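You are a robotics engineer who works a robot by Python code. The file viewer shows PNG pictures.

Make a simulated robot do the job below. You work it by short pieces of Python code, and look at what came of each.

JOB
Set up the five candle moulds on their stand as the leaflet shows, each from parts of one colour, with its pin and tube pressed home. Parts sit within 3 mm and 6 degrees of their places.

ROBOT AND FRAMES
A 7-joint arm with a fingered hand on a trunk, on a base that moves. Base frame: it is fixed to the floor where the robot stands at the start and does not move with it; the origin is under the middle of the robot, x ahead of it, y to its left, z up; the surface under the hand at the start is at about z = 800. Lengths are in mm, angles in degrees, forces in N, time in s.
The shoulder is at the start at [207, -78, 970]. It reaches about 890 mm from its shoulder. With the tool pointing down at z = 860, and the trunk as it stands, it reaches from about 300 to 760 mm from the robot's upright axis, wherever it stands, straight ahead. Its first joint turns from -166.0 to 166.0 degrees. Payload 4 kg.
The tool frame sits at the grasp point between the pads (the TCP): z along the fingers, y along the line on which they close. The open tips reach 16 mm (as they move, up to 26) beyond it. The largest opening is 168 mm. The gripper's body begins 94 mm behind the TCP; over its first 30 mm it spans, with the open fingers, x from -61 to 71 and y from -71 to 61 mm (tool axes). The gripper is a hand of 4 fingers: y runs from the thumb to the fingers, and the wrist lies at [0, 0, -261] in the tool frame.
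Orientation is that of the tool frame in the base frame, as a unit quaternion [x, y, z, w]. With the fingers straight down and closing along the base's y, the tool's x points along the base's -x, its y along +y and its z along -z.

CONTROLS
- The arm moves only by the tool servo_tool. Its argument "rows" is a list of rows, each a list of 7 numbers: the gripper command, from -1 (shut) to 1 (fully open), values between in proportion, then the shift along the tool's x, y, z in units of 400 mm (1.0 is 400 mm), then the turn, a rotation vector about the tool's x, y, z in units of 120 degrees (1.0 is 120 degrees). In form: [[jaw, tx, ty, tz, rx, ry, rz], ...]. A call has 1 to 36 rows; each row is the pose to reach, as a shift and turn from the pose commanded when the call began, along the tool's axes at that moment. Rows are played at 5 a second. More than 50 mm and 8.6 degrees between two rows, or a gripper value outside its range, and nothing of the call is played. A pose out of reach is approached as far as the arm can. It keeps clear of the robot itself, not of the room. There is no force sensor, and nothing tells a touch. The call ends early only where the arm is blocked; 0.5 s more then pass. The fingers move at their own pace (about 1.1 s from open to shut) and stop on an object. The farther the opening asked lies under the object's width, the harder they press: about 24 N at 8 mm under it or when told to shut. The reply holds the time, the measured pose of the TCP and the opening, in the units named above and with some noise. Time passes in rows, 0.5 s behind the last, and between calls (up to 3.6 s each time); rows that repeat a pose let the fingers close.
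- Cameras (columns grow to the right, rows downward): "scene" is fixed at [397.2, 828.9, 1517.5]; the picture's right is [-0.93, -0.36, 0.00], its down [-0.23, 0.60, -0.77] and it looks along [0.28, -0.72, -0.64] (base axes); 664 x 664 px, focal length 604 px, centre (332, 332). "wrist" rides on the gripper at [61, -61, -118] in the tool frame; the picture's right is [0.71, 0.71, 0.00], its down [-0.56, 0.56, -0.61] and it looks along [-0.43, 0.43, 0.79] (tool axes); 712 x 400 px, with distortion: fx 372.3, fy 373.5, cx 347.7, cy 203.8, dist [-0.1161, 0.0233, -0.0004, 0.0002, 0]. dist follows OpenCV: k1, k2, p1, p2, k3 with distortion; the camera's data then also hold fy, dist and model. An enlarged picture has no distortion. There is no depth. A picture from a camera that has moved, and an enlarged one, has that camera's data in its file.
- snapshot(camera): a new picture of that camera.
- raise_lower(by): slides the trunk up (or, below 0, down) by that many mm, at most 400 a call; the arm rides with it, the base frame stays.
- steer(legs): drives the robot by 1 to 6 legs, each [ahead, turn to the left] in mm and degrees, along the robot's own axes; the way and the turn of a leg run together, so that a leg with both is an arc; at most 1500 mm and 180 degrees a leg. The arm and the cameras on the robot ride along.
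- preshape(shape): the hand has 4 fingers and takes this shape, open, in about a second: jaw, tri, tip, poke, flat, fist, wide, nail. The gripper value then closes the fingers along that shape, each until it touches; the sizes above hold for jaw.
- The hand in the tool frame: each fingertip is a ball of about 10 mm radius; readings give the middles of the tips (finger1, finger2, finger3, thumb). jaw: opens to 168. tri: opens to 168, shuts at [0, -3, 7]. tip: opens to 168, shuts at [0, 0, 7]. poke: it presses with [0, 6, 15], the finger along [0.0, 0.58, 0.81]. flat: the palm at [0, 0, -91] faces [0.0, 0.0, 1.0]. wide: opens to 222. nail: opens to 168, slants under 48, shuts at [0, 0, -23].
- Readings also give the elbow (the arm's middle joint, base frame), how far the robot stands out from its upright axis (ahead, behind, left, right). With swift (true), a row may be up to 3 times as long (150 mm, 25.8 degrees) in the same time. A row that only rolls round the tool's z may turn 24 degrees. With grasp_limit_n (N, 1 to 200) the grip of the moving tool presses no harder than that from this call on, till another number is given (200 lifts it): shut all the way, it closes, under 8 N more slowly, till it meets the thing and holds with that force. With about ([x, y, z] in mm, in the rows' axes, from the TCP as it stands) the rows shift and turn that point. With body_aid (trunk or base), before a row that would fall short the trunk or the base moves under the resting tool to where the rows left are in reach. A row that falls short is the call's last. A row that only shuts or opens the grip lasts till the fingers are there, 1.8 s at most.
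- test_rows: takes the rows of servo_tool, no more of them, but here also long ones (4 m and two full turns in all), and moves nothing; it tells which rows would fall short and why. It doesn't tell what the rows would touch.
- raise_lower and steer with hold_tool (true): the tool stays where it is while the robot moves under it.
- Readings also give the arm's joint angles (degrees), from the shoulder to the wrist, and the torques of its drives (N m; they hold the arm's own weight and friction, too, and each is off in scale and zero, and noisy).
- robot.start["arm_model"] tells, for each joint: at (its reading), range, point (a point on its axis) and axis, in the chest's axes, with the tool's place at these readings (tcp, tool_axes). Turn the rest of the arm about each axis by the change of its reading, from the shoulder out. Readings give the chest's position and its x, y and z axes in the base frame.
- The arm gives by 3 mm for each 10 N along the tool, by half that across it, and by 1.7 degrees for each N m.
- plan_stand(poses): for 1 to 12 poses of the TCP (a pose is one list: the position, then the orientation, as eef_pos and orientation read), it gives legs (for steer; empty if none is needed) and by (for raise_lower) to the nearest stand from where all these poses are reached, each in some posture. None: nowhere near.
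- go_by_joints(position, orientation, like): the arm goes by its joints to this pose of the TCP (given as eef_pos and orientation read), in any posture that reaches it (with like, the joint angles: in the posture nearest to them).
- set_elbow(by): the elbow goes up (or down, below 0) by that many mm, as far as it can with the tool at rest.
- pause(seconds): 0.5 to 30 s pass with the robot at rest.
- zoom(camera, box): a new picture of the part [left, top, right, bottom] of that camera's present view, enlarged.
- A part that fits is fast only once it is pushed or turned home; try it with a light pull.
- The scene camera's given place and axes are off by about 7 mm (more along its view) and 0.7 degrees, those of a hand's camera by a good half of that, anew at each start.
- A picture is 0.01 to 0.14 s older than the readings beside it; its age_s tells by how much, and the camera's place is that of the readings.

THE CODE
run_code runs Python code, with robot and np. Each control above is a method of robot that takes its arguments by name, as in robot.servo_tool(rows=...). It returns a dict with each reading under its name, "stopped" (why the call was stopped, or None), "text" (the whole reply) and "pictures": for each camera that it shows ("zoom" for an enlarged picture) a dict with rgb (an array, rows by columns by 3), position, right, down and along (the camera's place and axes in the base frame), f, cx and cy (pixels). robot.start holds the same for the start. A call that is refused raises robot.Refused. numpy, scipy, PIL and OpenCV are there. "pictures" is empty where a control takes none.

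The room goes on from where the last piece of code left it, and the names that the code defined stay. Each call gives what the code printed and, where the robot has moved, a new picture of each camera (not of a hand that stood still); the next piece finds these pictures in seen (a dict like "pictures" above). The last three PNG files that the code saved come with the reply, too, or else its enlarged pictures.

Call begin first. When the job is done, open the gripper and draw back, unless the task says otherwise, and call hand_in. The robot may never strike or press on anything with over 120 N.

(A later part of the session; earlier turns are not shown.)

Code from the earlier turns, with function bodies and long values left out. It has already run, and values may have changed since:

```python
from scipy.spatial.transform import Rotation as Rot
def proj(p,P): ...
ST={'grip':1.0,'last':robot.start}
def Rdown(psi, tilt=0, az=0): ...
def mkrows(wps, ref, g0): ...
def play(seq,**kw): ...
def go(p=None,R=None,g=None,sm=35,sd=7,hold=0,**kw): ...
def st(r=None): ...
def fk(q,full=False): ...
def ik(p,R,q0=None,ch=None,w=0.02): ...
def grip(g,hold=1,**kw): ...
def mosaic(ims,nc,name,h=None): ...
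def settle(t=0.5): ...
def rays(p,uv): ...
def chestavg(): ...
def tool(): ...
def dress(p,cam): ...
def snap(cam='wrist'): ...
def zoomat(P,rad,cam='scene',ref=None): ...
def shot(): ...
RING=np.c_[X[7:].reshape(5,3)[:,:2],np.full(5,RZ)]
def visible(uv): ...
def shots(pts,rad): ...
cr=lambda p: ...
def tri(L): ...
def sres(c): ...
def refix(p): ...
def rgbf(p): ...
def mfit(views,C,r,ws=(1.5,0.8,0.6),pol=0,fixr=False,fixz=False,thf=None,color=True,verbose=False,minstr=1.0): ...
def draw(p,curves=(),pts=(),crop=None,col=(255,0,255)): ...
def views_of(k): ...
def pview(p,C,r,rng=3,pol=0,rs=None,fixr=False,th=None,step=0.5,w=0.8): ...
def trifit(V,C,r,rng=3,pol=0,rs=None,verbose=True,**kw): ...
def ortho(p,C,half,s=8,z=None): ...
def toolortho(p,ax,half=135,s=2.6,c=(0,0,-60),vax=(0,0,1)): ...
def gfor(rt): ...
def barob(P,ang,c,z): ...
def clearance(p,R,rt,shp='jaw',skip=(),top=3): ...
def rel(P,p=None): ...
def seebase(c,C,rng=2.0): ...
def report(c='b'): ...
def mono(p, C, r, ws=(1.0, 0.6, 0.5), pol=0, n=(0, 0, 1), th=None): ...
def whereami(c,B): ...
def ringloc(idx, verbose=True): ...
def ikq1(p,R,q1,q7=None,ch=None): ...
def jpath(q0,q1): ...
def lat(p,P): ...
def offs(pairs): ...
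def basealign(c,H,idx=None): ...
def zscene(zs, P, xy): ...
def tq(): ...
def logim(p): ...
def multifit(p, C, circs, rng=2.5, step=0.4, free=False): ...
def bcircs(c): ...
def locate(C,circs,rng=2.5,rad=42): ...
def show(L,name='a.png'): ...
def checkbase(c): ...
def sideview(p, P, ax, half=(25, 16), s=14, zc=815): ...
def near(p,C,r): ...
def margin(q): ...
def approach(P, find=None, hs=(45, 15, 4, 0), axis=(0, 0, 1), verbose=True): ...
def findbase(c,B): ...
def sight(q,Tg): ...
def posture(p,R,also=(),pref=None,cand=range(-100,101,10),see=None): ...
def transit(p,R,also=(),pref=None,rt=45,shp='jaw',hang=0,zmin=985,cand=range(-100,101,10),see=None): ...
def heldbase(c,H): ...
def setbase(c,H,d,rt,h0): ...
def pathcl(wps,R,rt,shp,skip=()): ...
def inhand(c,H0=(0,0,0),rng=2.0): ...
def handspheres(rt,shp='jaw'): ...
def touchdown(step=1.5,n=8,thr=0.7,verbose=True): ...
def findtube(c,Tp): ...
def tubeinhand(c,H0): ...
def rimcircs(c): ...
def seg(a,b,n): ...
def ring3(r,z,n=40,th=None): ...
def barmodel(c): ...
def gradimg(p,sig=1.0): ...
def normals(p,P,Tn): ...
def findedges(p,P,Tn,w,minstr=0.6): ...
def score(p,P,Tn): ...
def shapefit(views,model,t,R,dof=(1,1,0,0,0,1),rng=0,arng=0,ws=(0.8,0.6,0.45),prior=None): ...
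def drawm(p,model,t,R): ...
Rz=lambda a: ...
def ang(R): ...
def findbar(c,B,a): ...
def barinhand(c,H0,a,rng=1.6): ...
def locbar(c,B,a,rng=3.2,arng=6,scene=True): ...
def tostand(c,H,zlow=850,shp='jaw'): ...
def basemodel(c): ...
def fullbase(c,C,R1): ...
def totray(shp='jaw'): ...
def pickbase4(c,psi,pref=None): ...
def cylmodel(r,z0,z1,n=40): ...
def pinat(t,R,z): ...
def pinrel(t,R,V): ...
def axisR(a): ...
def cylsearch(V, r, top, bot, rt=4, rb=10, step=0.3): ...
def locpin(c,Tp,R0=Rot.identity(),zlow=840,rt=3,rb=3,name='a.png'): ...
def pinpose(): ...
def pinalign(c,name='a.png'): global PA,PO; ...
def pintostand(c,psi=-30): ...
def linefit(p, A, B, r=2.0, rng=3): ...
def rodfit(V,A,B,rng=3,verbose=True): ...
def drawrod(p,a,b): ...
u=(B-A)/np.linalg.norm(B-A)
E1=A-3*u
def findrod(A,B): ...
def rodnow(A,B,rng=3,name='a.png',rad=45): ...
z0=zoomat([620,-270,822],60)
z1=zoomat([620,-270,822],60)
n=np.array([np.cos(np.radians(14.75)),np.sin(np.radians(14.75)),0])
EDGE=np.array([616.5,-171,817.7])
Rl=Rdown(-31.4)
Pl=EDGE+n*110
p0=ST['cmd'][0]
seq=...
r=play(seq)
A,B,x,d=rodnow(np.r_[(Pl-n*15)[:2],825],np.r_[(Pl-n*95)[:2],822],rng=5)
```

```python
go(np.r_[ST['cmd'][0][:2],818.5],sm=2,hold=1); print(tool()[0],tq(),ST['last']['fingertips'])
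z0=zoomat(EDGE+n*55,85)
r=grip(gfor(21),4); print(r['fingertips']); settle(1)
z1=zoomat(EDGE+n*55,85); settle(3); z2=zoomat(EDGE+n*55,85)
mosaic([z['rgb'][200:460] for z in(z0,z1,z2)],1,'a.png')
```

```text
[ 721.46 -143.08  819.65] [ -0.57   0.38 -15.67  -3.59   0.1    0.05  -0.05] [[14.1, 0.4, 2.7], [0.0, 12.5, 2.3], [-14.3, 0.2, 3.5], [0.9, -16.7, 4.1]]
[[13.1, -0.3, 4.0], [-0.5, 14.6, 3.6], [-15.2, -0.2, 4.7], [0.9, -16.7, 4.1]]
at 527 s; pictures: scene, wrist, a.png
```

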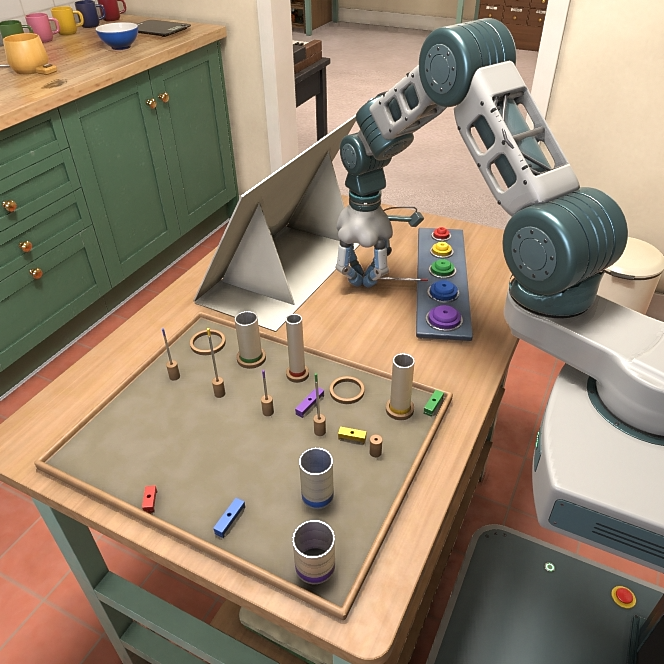

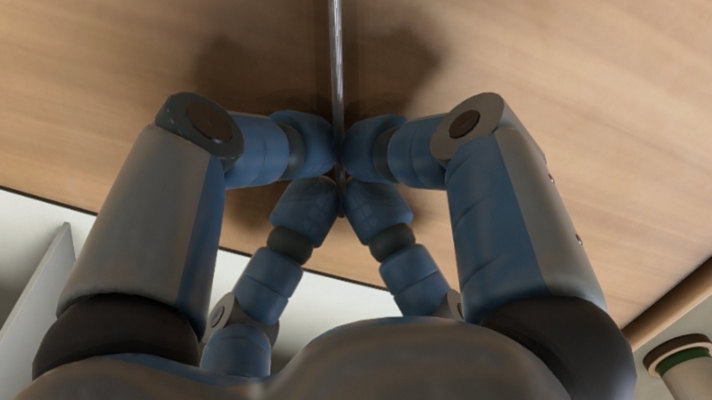

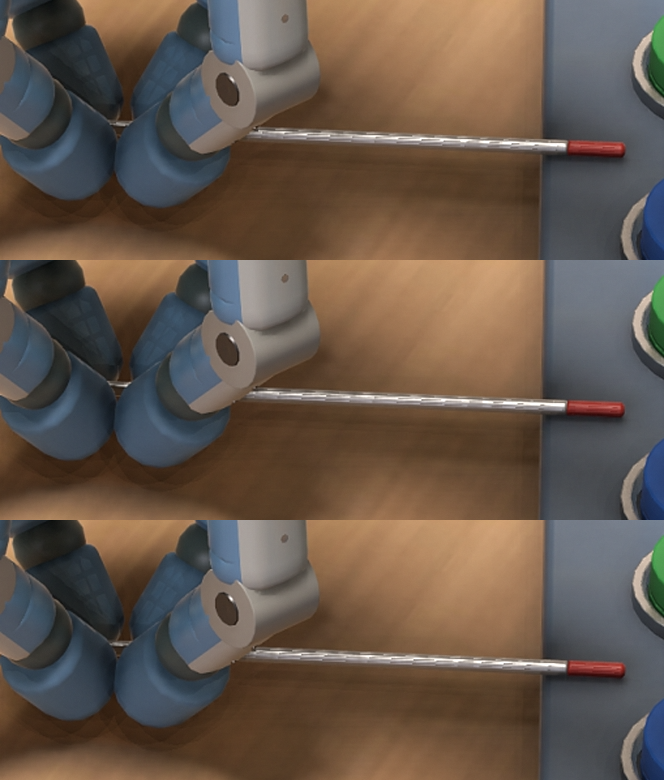

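```python
go(ST['cmd'][0]+[0,0,0.8]); r=grip(gfor(25),4); print(r['finger_gap'],r['fingertips']); 
z0=zoomat(EDGE+n*55,85); settle(1); z1=zoomat(EDGE+n*55,85); settle(3); z2=zoomat(EDGE+n*55,85)
mosaic([z['rgb'][200:460] for z in(z0,z1,z2)],1,'a.png')
```

```text
30.2 [[24.6, 0.2, 5.6], [-0.6, 24.1, 6.4], [-22.8, 0.6, 6.0], [-0.8, -24.2, 7.1]]
at 533 s; pictures: scene, wrist, a.png
```

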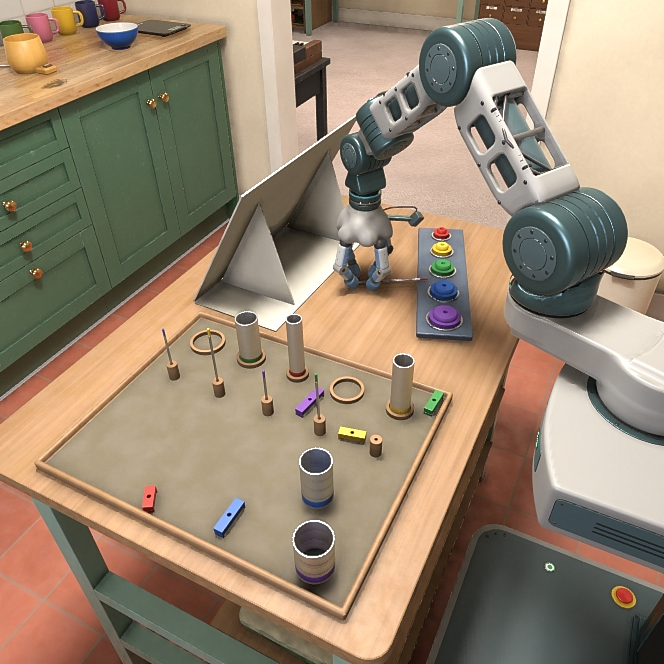

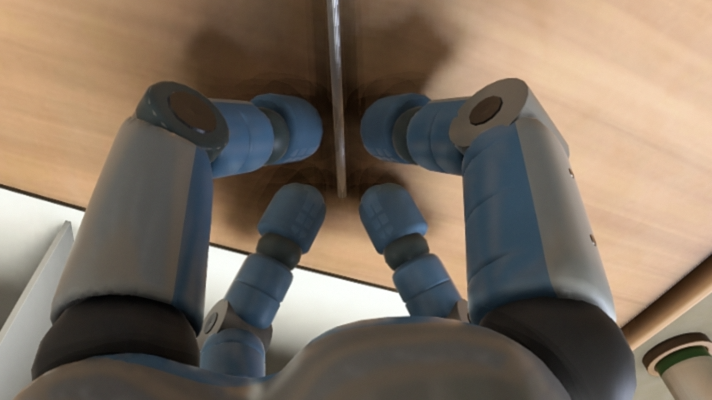

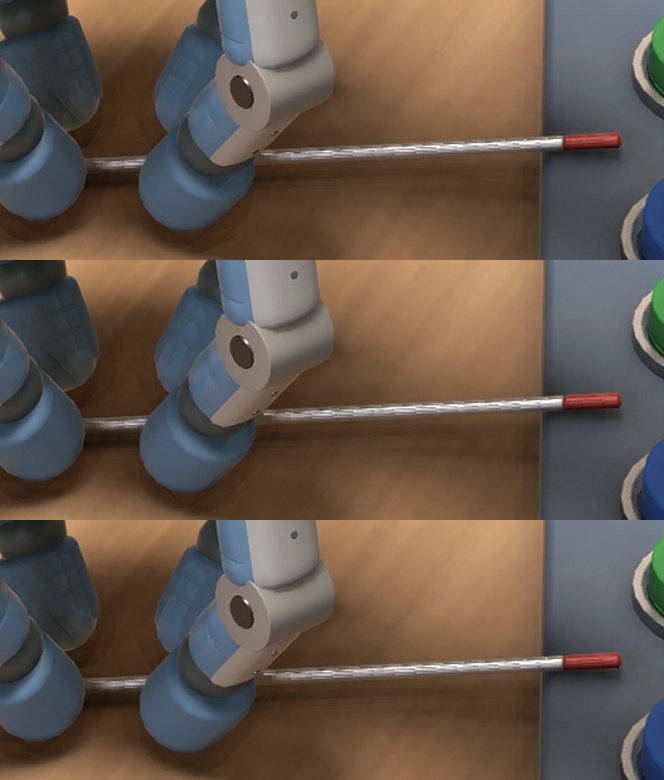

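```python
go(ST['cmd'][0]+[0,0,35],sm=6)
def Rh(al,pitch): return Rdown(al-225,pitch,al)
for al in (-60,-50,-40,-30,-20):
    R=Rh(al,85); out=[]
    for z in (960,915):
        p=np.r_[RING[4][:2],z]; q,e=ik(p,R,[60,-15,40,100,0,-50,135]); out.append((q.round(),round(e,2)))
    c_,C_=chestavg(); pts=c_+fk(q,True)[2]@C_.T
    print(al,out,clearance(p,R,15,top=2),'sight',round(sight(q,RING[4]+[0,0,20])),pts[3:6].round())
```

```text
-60 [(array([ 148., -132.,   70.,   69.,   47.,  -32.,  169.]), np.float64(1.69)), (array([ 149., -132.,   79.,   61.,   47.,  -33.,  169.]), np.float64(4.41))] [(32.1, 'base_g'), (34.1, 'base_y')] sight 26 [[ 322.   -9. 1120.]
 [ 473.  -68.  979.]
 [ 483. -131.  940.]]
-50 [(array([ 137., -118.,   61.,   89.,   40.,  -48.,  169.]), np.float64(0.08)), (array([ 141., -121.,   71.,   81.,   39.,  -49.,  169.]), np.float64(0.08))] [(32.1, 'base_y'), (39.4, 'base_g')] sight 58 [[ 322.  -42. 1158.]
 [ 442.  -98.  989.]
 [ 447. -153.  938.]]
-40 [(array([ 95., -60.,  46., 127.,  -0., -78., 135.]), np.float64(0.05)), (array([ 92., -57.,  56., 123.,   6., -84., 141.]), np.float64(0.05))] [(31.8, 'base_y'), (46.4, 'base_r')] sight 102 [[ 389. -153. 1223.]
 [ 419. -178. 1012.]
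 [ 415. -185.  938.]]
-30 [(array([125., -80.,  57., 102., -40., -56.,  98.]), np.float64(0.07)), (array([129., -83.,  67.,  93., -42., -58.,  96.]), np.float64(0.07))] [(31.8, 'base_y'), (46.4, 'base_r')] sight 143 [[ 271. -156. 1177.]
 [ 338. -238.  991.]
 [ 389. -222.  938.]]
-20 [(array([126., -72.,  62.,  93., -57., -42.,  85.]), np.float64(0.05)), (array([128., -74.,  72.,  85., -58., -43.,  84.]), np.float64(0.05))] [(32.0, 'base_y'), (46.4, 'base_r')] sight 170 [[ 246. -182. 1154.]
 [ 307. -282.  974.]
 [ 370. -263.  938.]]
at 535 s; pictures: scene, wrist
```

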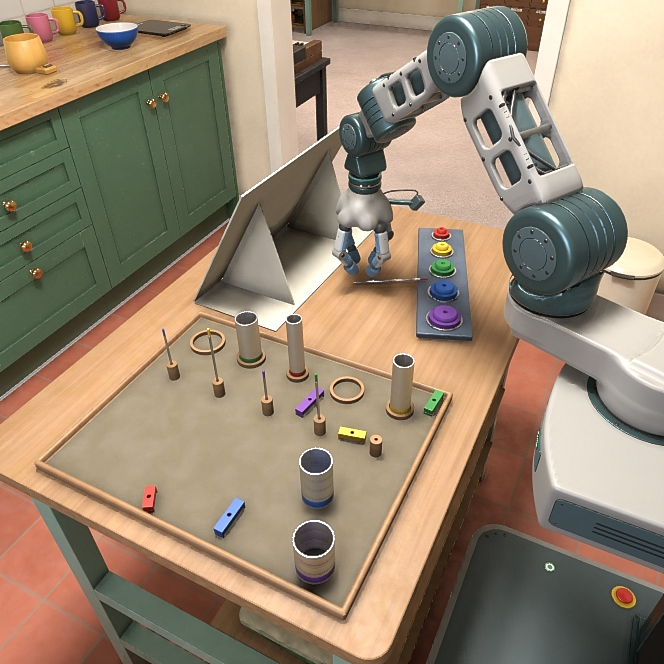

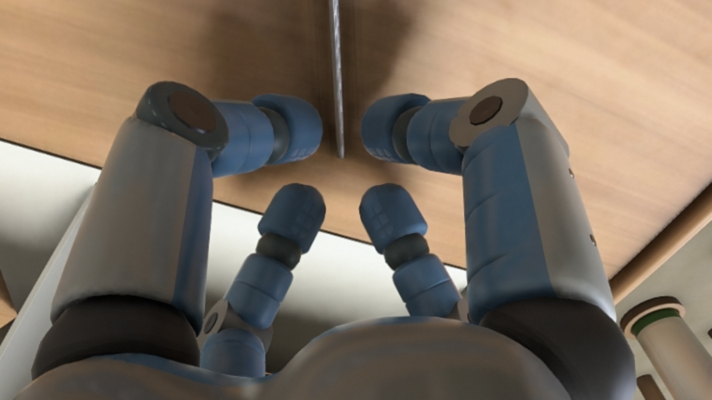

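```python
G2=EDGE+n*31
go([650,-160,930],sm=20)
transit([*G2[:2],930],Rdown(-30.3),[([*G2[:2],821],Rdown(-30.3))],cand=(95,),zmin=900,rt=25);st()
def turnup(g,pitch=85,zend=975):
    R1=Rdown(-30.3)
    wps=[([600,-215,935],Rdown(-100),g,15,8),([560,-270,935],Rdown(-180),g,15,8),([540,-290,935],Rh(-40,0),g,15,8),([570,-315,950],Rh(-40,45),g,15,4),([*RING[4][:2],zend],Rh(-40,pitch),g,15,4)]
    for w in wps:
        r=play(mkrows([w],ST['cmd'],g)); st(); 
        if r['stopped']: return False
    return True
turnup(ST['grip'])
```

```text
posture [array([ 95., -80.,  42.,  72.,   0.,  66., -79.]), array([ 95., -80.,  54.,  75.,   0.,  51., -79.])] 12 path [ 646.48 -203.8   930.      0.  ] [ 667.7  -158.35  933.83    0.1 ] (87.3, 'base_b') None
pos [ 646.4 -162.2  929.9] err [-0.08  0.91 -0.1 ] angerr [-0.08  0.14 -0.19] gap 29.8 q [91.5, -76.5, 39.9, 76.3, 0.2, 63.8, -79.6] base [168.3, 163.9, -5.2] trunk [-589.0, 1.0] t 539.6
pos [ 599.7 -216.9  934.8] err [-0.3 -1.9 -0.2] angerr [-0.09 -0.07 -0.3 ] gap 29.8 q [96.6, -73.7, 37.5, 79.1, 0.1, 63.3, -17.6] base [168.3, 163.9, -5.2] trunk [-589.0, 1.0] t 542.0
pos [ 559.2 -270.   934.5] err [-0.8  0.  -0.5] angerr [ 0.23  0.11 -0.34] gap 29.8 q [96.5, -65.1, 36.8, 80.9, -0.2, 62.4, 54.1] base [168.3, 163.9, -5.2] trunk [-589.0, 1.0] t 544.5
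pos [ 539.7 -289.7  934.7] err [-0.3  0.3 -0.3] angerr [-0.01  0.32  0.11] gap 29.8 q [95.8, -60.9, 35.7, 82.6, 0.1, 61.9, 134.8] base [168.3, 163.9, -5.2] trunk [-589.0, 1.0] t 547.1
pos [ 570.1 -315.1  950.3] err [ 0.1 -0.1  0.3] angerr [ 0.08 -0.   -0.06] gap 29.6 q [116.0, -84.7, 25.8, 113.2, 2.6, -3.8, 138.0] base [168.3, 163.9, -5.2] trunk [-589.0, 1.0] t 550.0
pos [ 613.2 -353.1  974.4] err [-0.93 -0.85 -0.6 ] angerr [0.07 0.14 0.13] gap 29.6 q [120.3, -91.4, 46.8, 111.3, 13.0, -62.3, 147.1] base [168.2, 163.9, -5.2] trunk [-589.0, 1.0] t 552.4
at 552 s; pictures: scene, wrist
```

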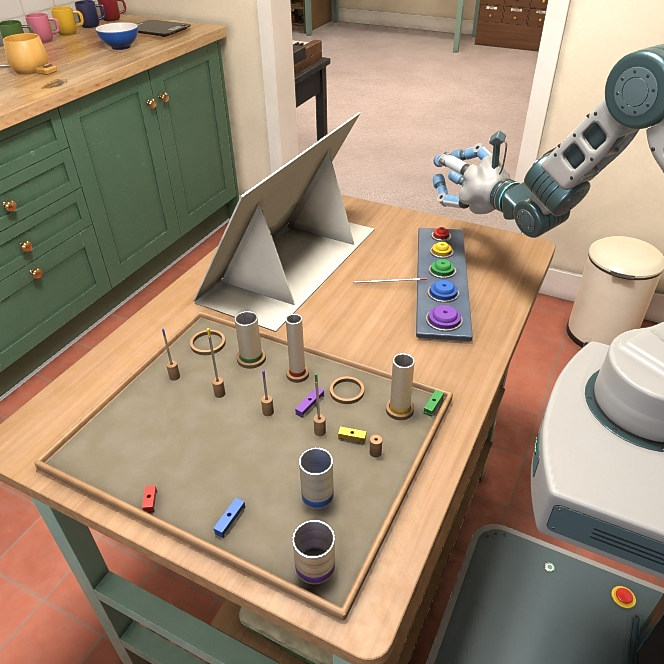

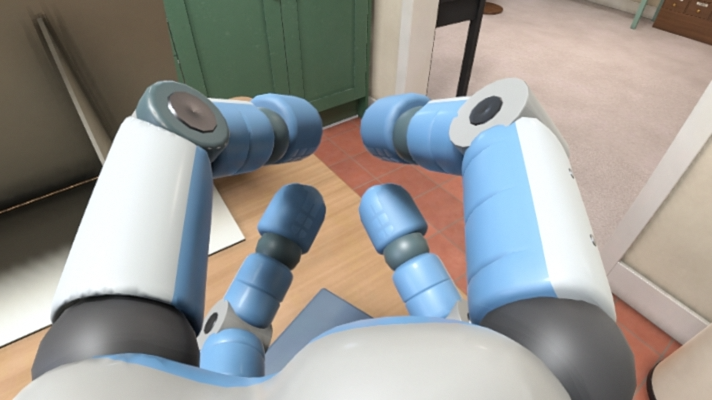

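```python
ims=[]
for z in (940,918):
    go([*RING[4][:2],z],sm=6,hold=1); st(); ims.append(snap())
mosaic(ims,2,'a.png')
def turnback(g):
    wps=[([*RING[4][:2],975],Rh(-40,85),g,15,4),([570,-315,950],Rh(-40,45),g,20,6),([540,-290,935],Rh(-40,0),g,20,6),([560,-270,935],Rdown(-180),g,20,8),([600,-215,935],Rdown(-100),g,20,8),([*G2[:2],900],Rdown(-30.3),g,20,8)]
    for w in wps:
        r=play(mkrows([w],ST['cmd'],g))
        if r['stopped']: return False
    st(); return True
turnback(ST['grip']); settle()
A=EDGE+n*10-[0,0,1]; B=EDGE+n*110-[0,0,10.5]; A,B,x,d=rodnow(A,B,rng=5,name='b.png',rad=55)
```

```text
pos [ 614. -353.  939.] err [-0.13 -0.75 -1.  ] angerr [ 0.02  0.12 -0.  ] gap 30.0 q [120.3, -92.2, 53.8, 107.9, 16.9, -65.7, 151.1] base [168.2, 163.9, -5.2] trunk [-579.0, 11.0] t 554.3
pos [ 613.2 -354.2  919.2] err [-0.93 -1.95  1.2 ] angerr [ 0.02  0.12 -0.  ] gap 30.0 q [120.8, -93.0, 58.3, 105.2, 18.8, -67.3, 153.1] base [168.3, 163.9, -5.2] trunk [-579.0, 11.0] t 555.5
pos [ 646.5 -162.7  900.3] err [0.02 0.41 0.3 ] angerr [0.17 0.19 0.28] gap 29.6 q [89.6, -74.4, 40.1, 79.4, 0.0, 60.7, -80.1] base [168.2, 163.9, -5.2] trunk [-579.0, 11.0] t 567.7
  rod [ 626.43 -169.73  815.94] [ 722.86 -144.59  802.8 ] scores [np.float64(16.1), np.float64(18.4)] res [ 0. -0.]
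  in hand: through [-1.57 -1.58 87.61] dir [-0.7   0.7   0.13]
at 568 s; pictures: scene, wrist, a.png, b.png
```

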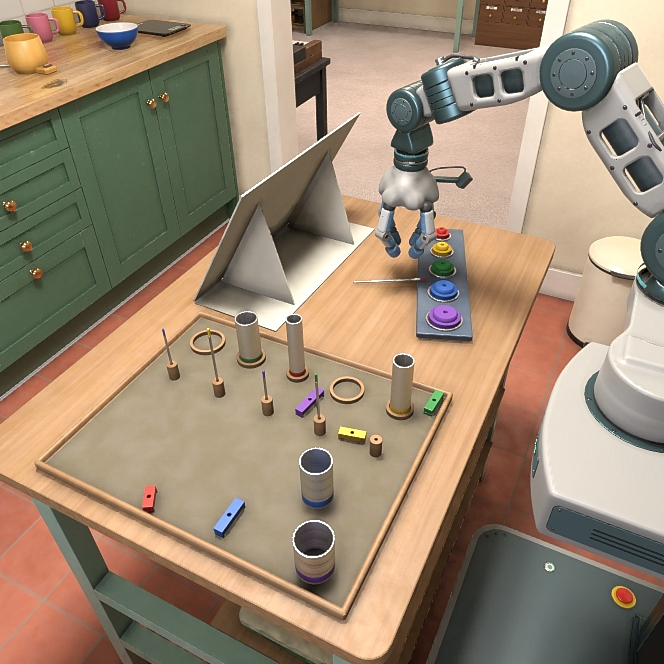

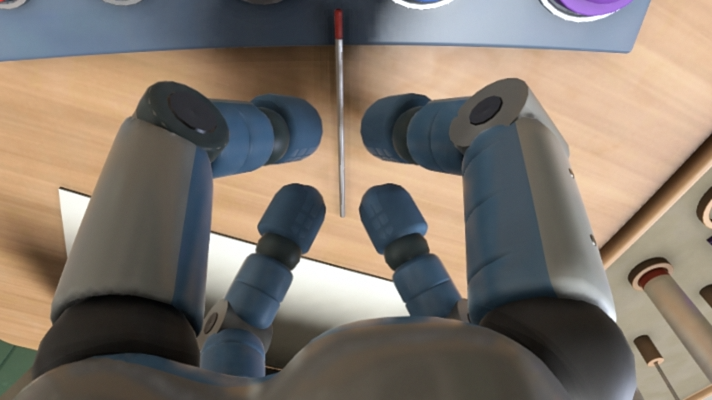

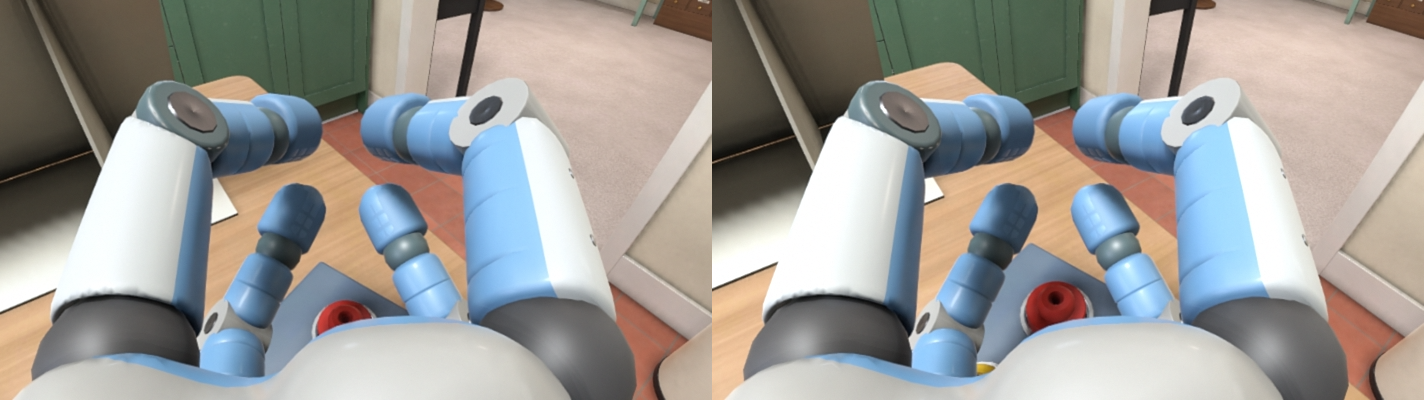

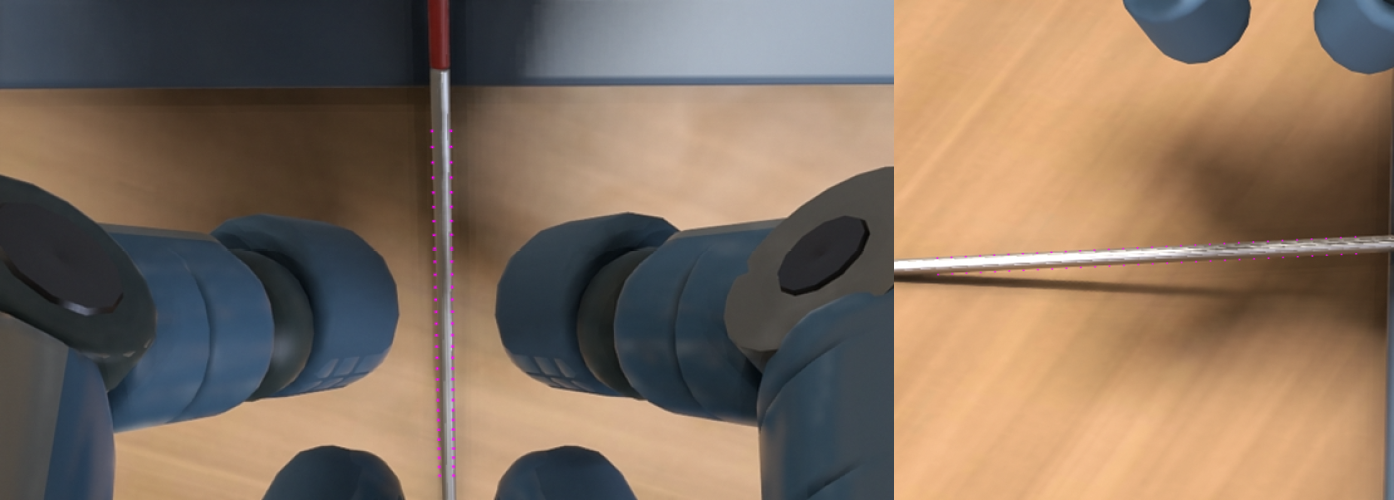

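```python
u2=(B-A)/np.linalg.norm(B-A); G=A+u2*22; print(G,np.degrees(np.arctan2(u2[1],u2[0])))
r=grip(gfor(23),3); print(r['finger_gap'],r['fingertips'])
approach([*G[:2],820],findrod(A-u2*5,A+u2*60),hs=(35,18,7)); print(ST['last']['fingertips'])
go(ST['cmd'][0]-[0,0,4],hold=1); touchdown(step=1.2,thr=0.9); print(ST['last']['fingertips'])
A,B,x,d=rodnow(A,B,rng=2)
```

```text
[ 647.54 -164.23  813.06] 14.61352305041738
26.2 [[21.6, 0.1, 5.6], [0.2, 21.5, 7.5], [-22.4, -0.4, 6.8], [-0.3, -23.3, 6.7]]
   rod 2.6645352591003757e-15 0.5000000000000031 18.7
 h 35 err [-0.38 -0.29 -0.24] seen [-0.04  0.15 -0.  ] tq [-17.05  -4.12   0.07   0.01]
   rod 2.6645352591003757e-15 0.5000000000000031 18.9
 h 18 err [ 0.68 -0.14  1.  ] seen [-0.04  0.15 -0.  ] tq [-17.28  -4.05   0.09  -0.03]
   rod 0.30000000000000293 0.5000000000000031 18.3
 h 7 err [ 0.23 -0.77 -0.19] seen [-0.09  0.35 -0.  ] tq [-17.06  -4.18   0.11   0.  ]
[[21.6, 0.1, 5.6], [0.2, 21.5, 7.5], [-22.4, -0.4, 6.8], [-0.3, -23.3, 6.7]]
  down 821.4 822.3 [-0.16 -0.06  0.03  0.07]
  down 820.2 821.2 [-0.36  0.19  0.04  0.02]
  down 819.0 820.0 [0.11 0.01 0.01 0.  ]
  down 817.8 818.7 [ 0.06  0.08  0.   -0.01]
  down 816.6 818.5 [ 1.02  0.53  0.06 -0.01]
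[[21.6, 0.1, 5.6], [0.2, 21.5, 7.5], [-22.4, -0.4, 6.8], [-0.3, -23.3, 6.7]]
  rod [ 626.4  -169.53  816.07] [ 722.86 -144.59  802.8 ] scores [np.float64(15.1), np.float64(15.0)] res [-0.  0.]
  in hand: through [0.12 0.12 5.42] dir [-0.7   0.7   0.13]
at 575 s; pictures: scene, wrist, a.png
```

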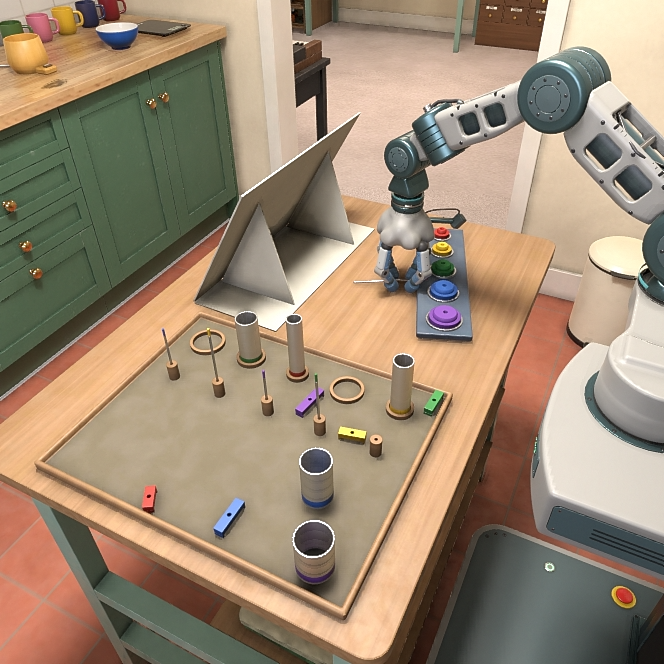

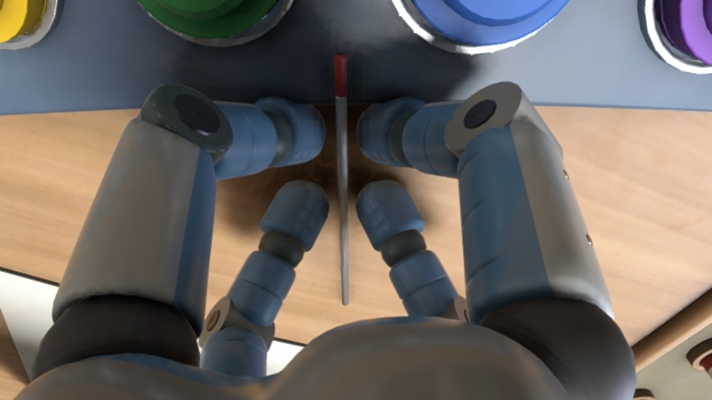

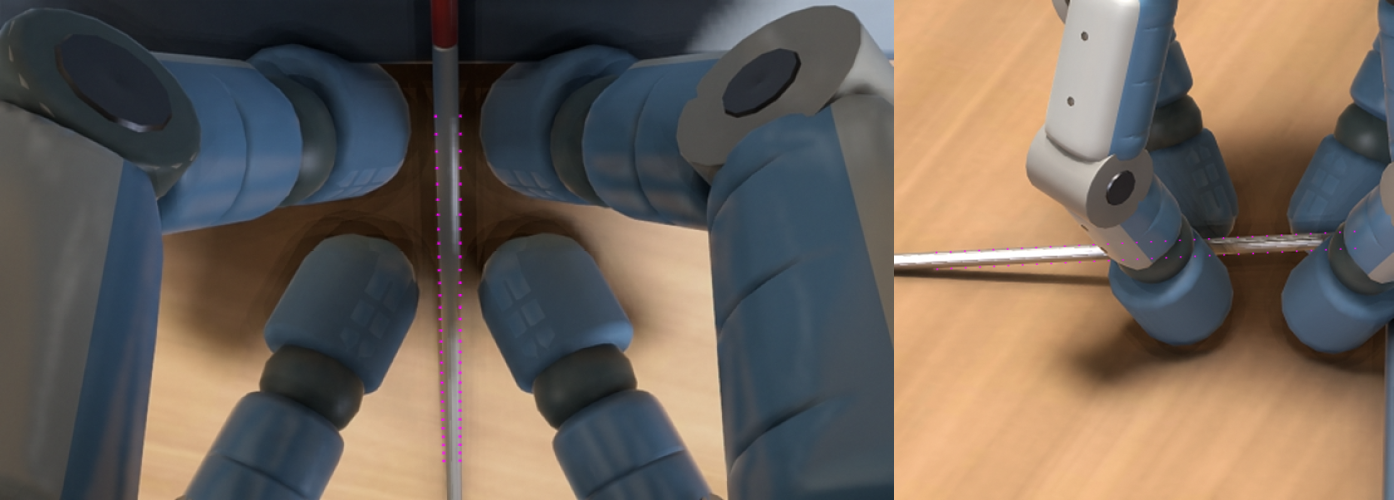

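```python
r=grip(gfor(18.5),3); print(r['fingertips'])
r=grip(-1,4,grasp_limit_n=6); print(r['finger_gap'],r['fingertips'],tool()[0])
A,B,x,d=rodnow(A,B,rng=3)
r=go(ST['cmd'][0]+[0,0,12],sm=2,hold=1); print(r['fingertips'])
A,B,x,d=rodnow(A+[0,0,11],B+[0,0,11],rng=6)
r=settle(3); print(r['fingertips']); A,B,x,d=rodnow(A,B)
```

```text
[[12.9, -0.2, 3.3], [-0.4, 14.2, 4.2], [-14.3, 0.1, 3.9], [-0.2, -15.6, 4.0]]
21.9 [[12.9, 0.0, 4.4], [-0.4, 14.2, 4.2], [-14.3, 0.1, 3.9], [-0.2, -15.6, 4.0]] [ 647.65 -163.58  817.01]
  rod [ 626.84 -170.64  817.19] [ 722.19 -141.77  803.19] scores [np.float64(14.4), np.float64(13.1)] res [0. 0.]
  in hand: through [-0.54 -0.5   2.9 ] dir [-0.67  0.73  0.14]
[[11.9, -0.1, 3.4], [-0.4, 14.2, 4.2], [-14.3, 0.1, 3.9], [-0.2, -15.6, 4.0]]
  rod [ 627.11 -170.91  829.51] [ 721.99 -141.45  813.48] scores [np.float64(15.8), np.float64(13.3)] res [-0.  0.]
  in hand: through [-0.52 -0.47  2.69] dir [-0.67  0.73  0.16]
[[11.9, -0.1, 3.4], [-0.4, 14.2, 4.2], [-14.3, 0.1, 3.9], [-0.2, -15.6, 4.0]]
  rod [ 627.17 -170.99  829.69] [ 722.   -141.32  813.8 ] scores [np.float64(15.9), np.float64(13.4)] res [-0.  0.]
  in hand: through [-0.52 -0.48  2.54] dir [-0.67  0.73  0.16]
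at 582 s; pictures: scene, wrist, a.png
```

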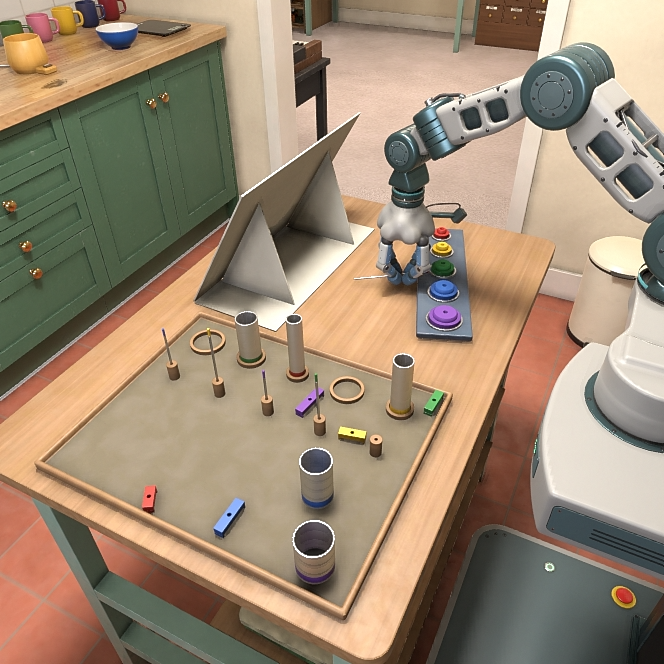

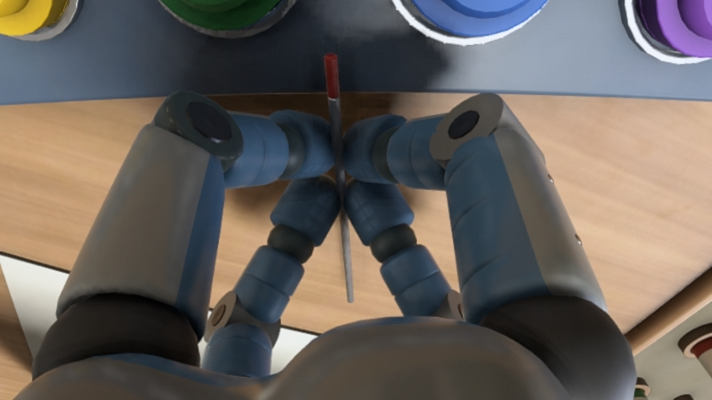

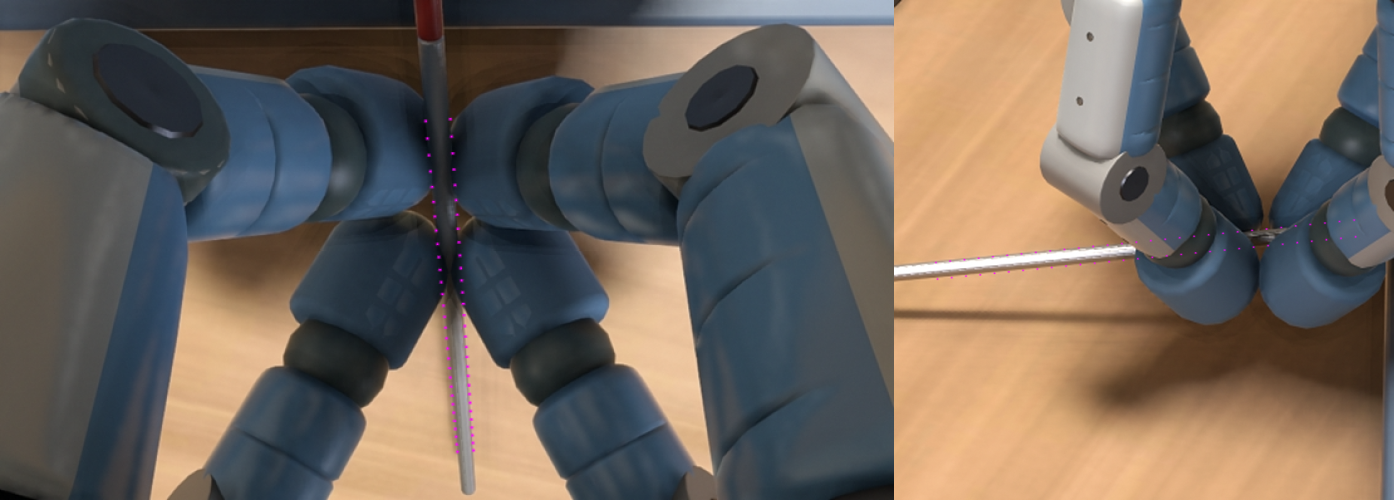

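```python
def onrod(p,uv,a,b):
    d=rays(p,uv)[0]; u=(b-a)/np.linalg.norm(b-a); s=np.linalg.lstsq(np.c_[u,-d],p['position']-a,rcond=None)[0]; return a+u*s[0]
W=snap(); Eb=onrod(W,(349.5,300.5),A,B); Er=onrod(W,(330,55),A,B); print(Eb,Er,np.linalg.norm(Eb-Er),rel(Eb),rel(Er))
PO=rel(Er); PA=rel(Er)-rel(Eb); PA/=np.linalg.norm(PA); PB=rel(Eb)
go(np.r_[ST['cmd'][0][:2],900],sm=10); print(ST['last']['fingertips'])
ok=turnup(-1,81,970); print(ST['last']['fingertips'],ST['last']['finger_gap'])
tt,RT=tool(); print(tt+RT.apply(PB),RT.apply(PA))
t,R,V=locpin('r',tt+RT.apply(PO),axisR(RT.apply(PA)),zlow=(tt+RT.apply(PB))[2]+4,rt=4,rb=6)
```

```text
[ 740.15 -135.65  810.75] [ 599.62 -179.61  834.31] 149.11928975937255 [-65.93  71.11  17.78] [ 33.44 -37.64  -5.37]
[[11.9, -0.1, 3.4], [-0.4, 14.2, 4.2], [-14.3, 0.1, 3.9], [-0.2, -15.6, 4.0]]
pos [ 600.3 -215.   935.7] err [0.3 0.  0.7] angerr [-0.1  -0.24  0.18] gap 21.4 q [93.6, -70.4, 35.0, 80.8, -0.1, 64.0, -18.2] base [168.3, 163.9, -5.2] trunk [-579.0, 11.0] t 586.4
pos [ 560.2 -269.4  934.6] err [ 0.2  0.6 -0.4] angerr [ 0.11 -0.   -0.11] gap 21.4 q [95.0, -63.5, 34.9, 81.1, -0.3, 64.0, 53.9] base [168.3, 163.9, -5.2] trunk [-579.0, 11.0] t 588.8
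pos [ 540.9 -290.1  933.4] err [ 0.9 -0.1 -1.6] angerr [0.08 0.08 0.27] gap 21.2 q [91.1, -55.3, 32.2, 85.7, 0.1, 62.2, 133.9] base [168.2, 163.9, -5.2] trunk [-579.0, 11.0] t 591.5
pos [ 570.2 -315.2  950. ] err [ 0.2 -0.2  0. ] angerr [-0.08  0.29 -0.19] gap 20.5 q [112.4, -81.1, 22.4, 115.7, 2.9, -2.8, 137.7] base [168.3, 163.9, -5.2] trunk [-579.0, 11.0] t 594.4
pos [ 613.1 -352.5  969.8] err [-1.03 -0.25 -0.2 ] angerr [-0.14 -0.03  0.04] gap 20.5 q [118.5, -89.2, 44.1, 113.0, 10.6, -57.7, 144.9] base [168.2, 163.9, -5.2] trunk [-579.0, 11.0] t 596.6
[[11.9, -0.1, 3.4], [-0.4, 14.2, 4.2], [-14.3, 0.1, 3.9], [0.0, -15.0, 4.6]] 20.5
[ 613.67 -356.02  871.12] [0.03 0.03 1.  ]
r tip [ 616.84 -349.48 1020.09] axis [-0.34  4.09] 0.12
at 597 s; pictures: scene, wrist, a.png
```

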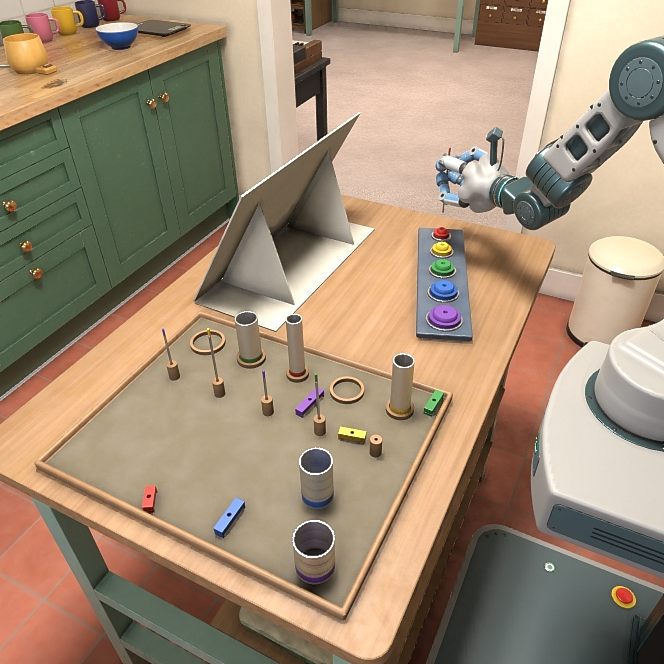

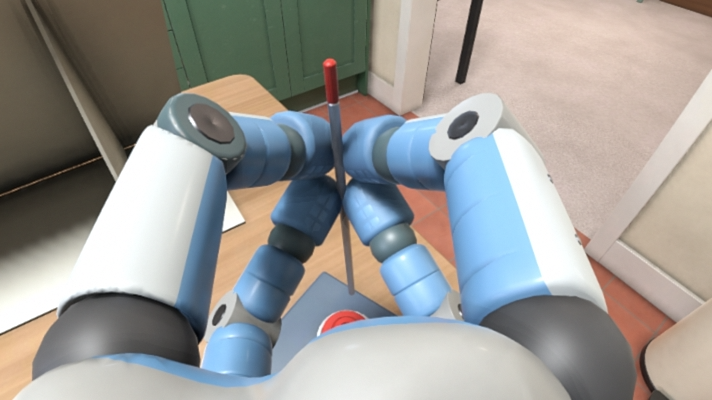

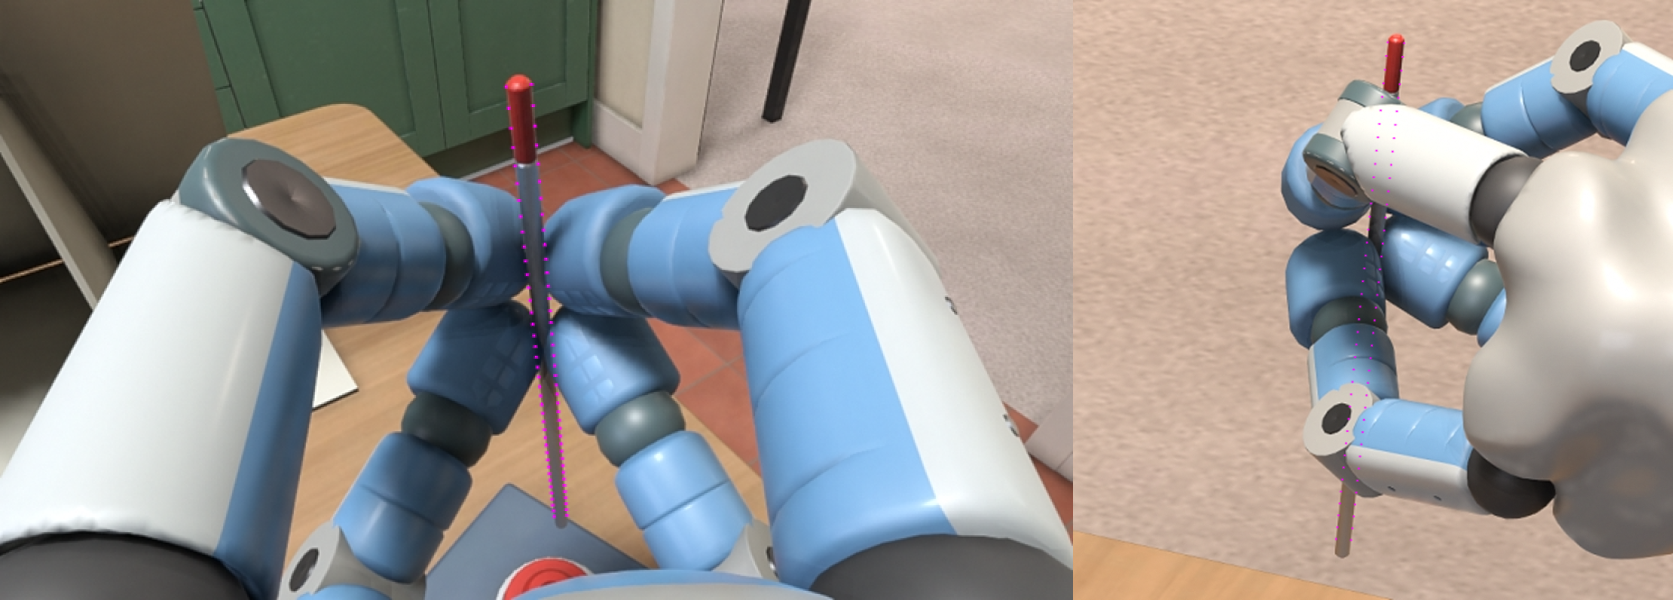

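```python
import inspect
print(ST['cmd'][0],ST['cmd'][1].as_quat()); print(ST['last']['text'])
s=snap('scene'); w=snap('wrist')
Tp,R0=pinpose(); print(Tp,R0.apply([0,0,1]))
zs=zoomat(np.r_[RING[4][:2],930],110)
mosaic([zs['rgb'],w['rgb']],2,'a.png',h=700)
```

```text
[ 614.13 -352.25  970.  ] [ 0.56 -0.51  0.65 -0.03]
time: 596.6
eef_pos: [613.1, -352.5, 969.8]
orientation: [0.561, -0.513, 0.65, -0.028]
finger_gap: 20.5
shape: jaw
fingertips: [[11.9, -0.1, 3.4], [-0.4, 14.2, 4.2], [-14.3, 0.1, 3.9], [0.0, -15.0, 4.6]]
joint angles: [118.5, -89.2, 44.1, 113.0, 10.6, -57.7, 144.9]
joint torques: [-0.19, 0.71, -15.49, -3.92, 0.24, -1.39, -0.08]
elbow: [306.2, -95.4, 1259.7]
joints allow a turn about the tool's z of: [30.0, -310.0]
trunk travel left (down, up): [-579.0, 11.0]
robot x, y, heading: [168.2, 163.9, -5.2]
stands out: [518.0, 261.0, 267.0, 509.0]
chest position: [165.1, 168.5, 1096.0]
chest axes: [[0.9962, -0.0868, 0.0001], [0.0868, 0.9962, 0.0], [-0.0001, 0.0, 1.0]]
[ 617.91 -350.9  1020.09] [0.03 0.03 1.  ]
at 597 s; pictures: a.png
```

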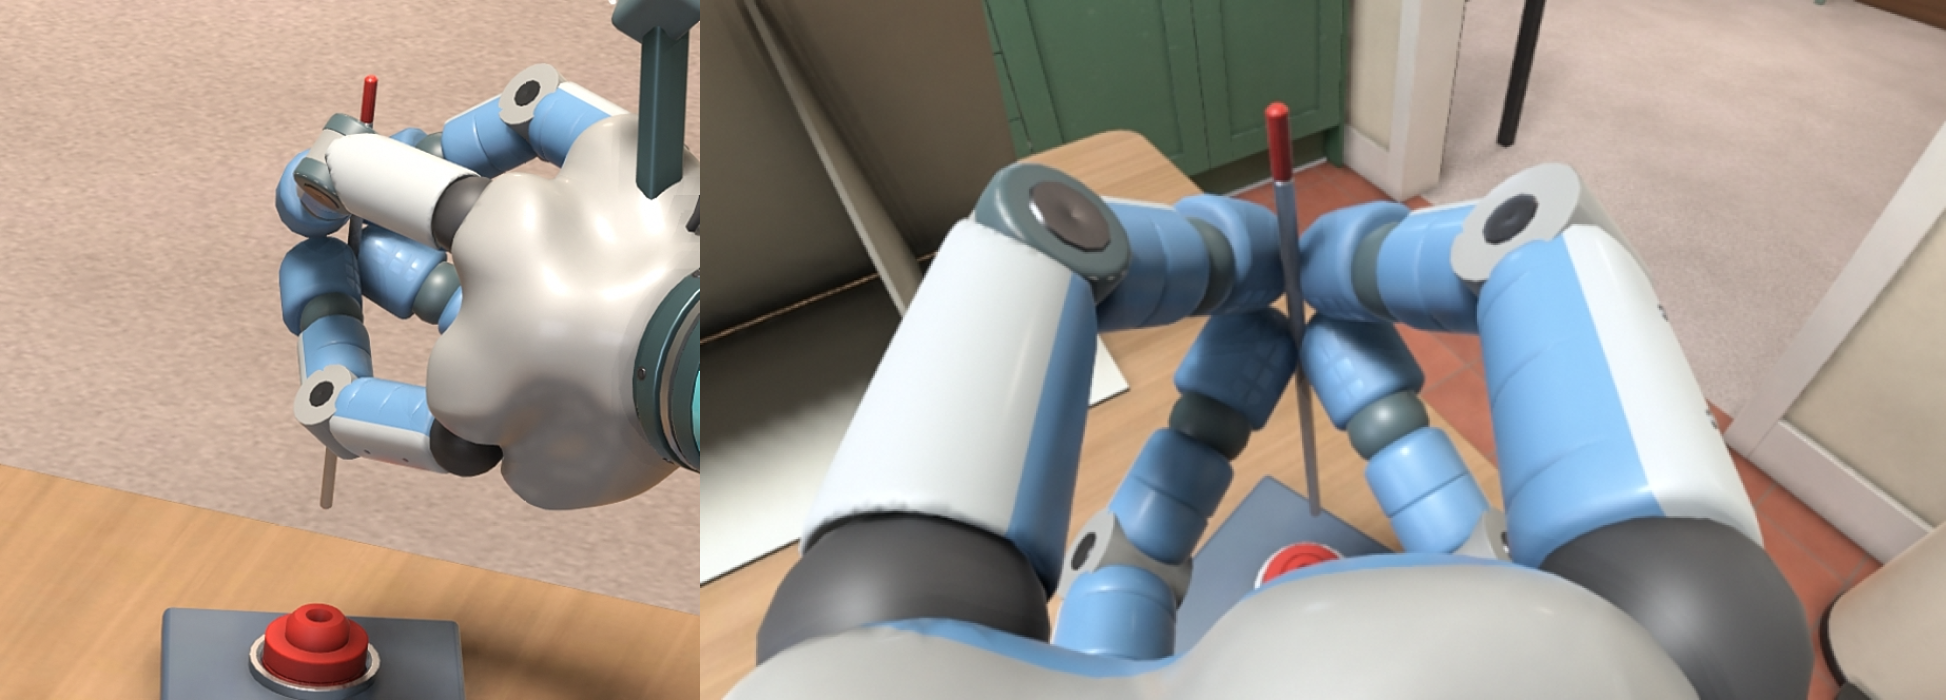

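```python
Tp,R0_=pinpose(); Bt=Tp-R0_.apply([0,0,149])
print(R0.apply([0,0,1]))
```

```text
[0.03 0.03 1.  ]
at 597 s; pictures: none, as the robot has not moved
```

```python
R0=Rot.from_quat([0,1,0,0]); print(np.degrees((Rh(-40,81).inv()*ST['cmd'][1]).magnitude()))
Tp,Rp_=pinpose(); Bt=Tp-Rp_.apply([0,0,149])
E=[zoomat(Tp-[0,0,8],18,'wrist'),zoomat(Tp-[0,0,8],40),zoomat(Bt+[0,0,8],20,'wrist'),zoomat(Bt+[0,0,5],40)]
for e in E: print(e['rgb'].shape)
mosaic([draw(e,[np.linspace(Tp,Bt,60)],[Tp,Bt]) for e in E],2,'a.png')
print([proj(e,[Tp,Bt]) for e in E])
```

```text
1.9578019242856924e-15
(398, 712, 3)
(664, 664, 3)
(398, 712, 3)
(664, 664, 3)
[array([[355.37, 123.84],
       [422.59, 934.35]]), array([[ 339.12,  270.26],
       [ 258.39, 1327.77]]), array([[  240.98, -1144.46],
       [  355.34,   234.46]]), array([[ 409.52, -691.34],
       [ 328.79,  366.17]])]
at 597 s; pictures: a.png
```

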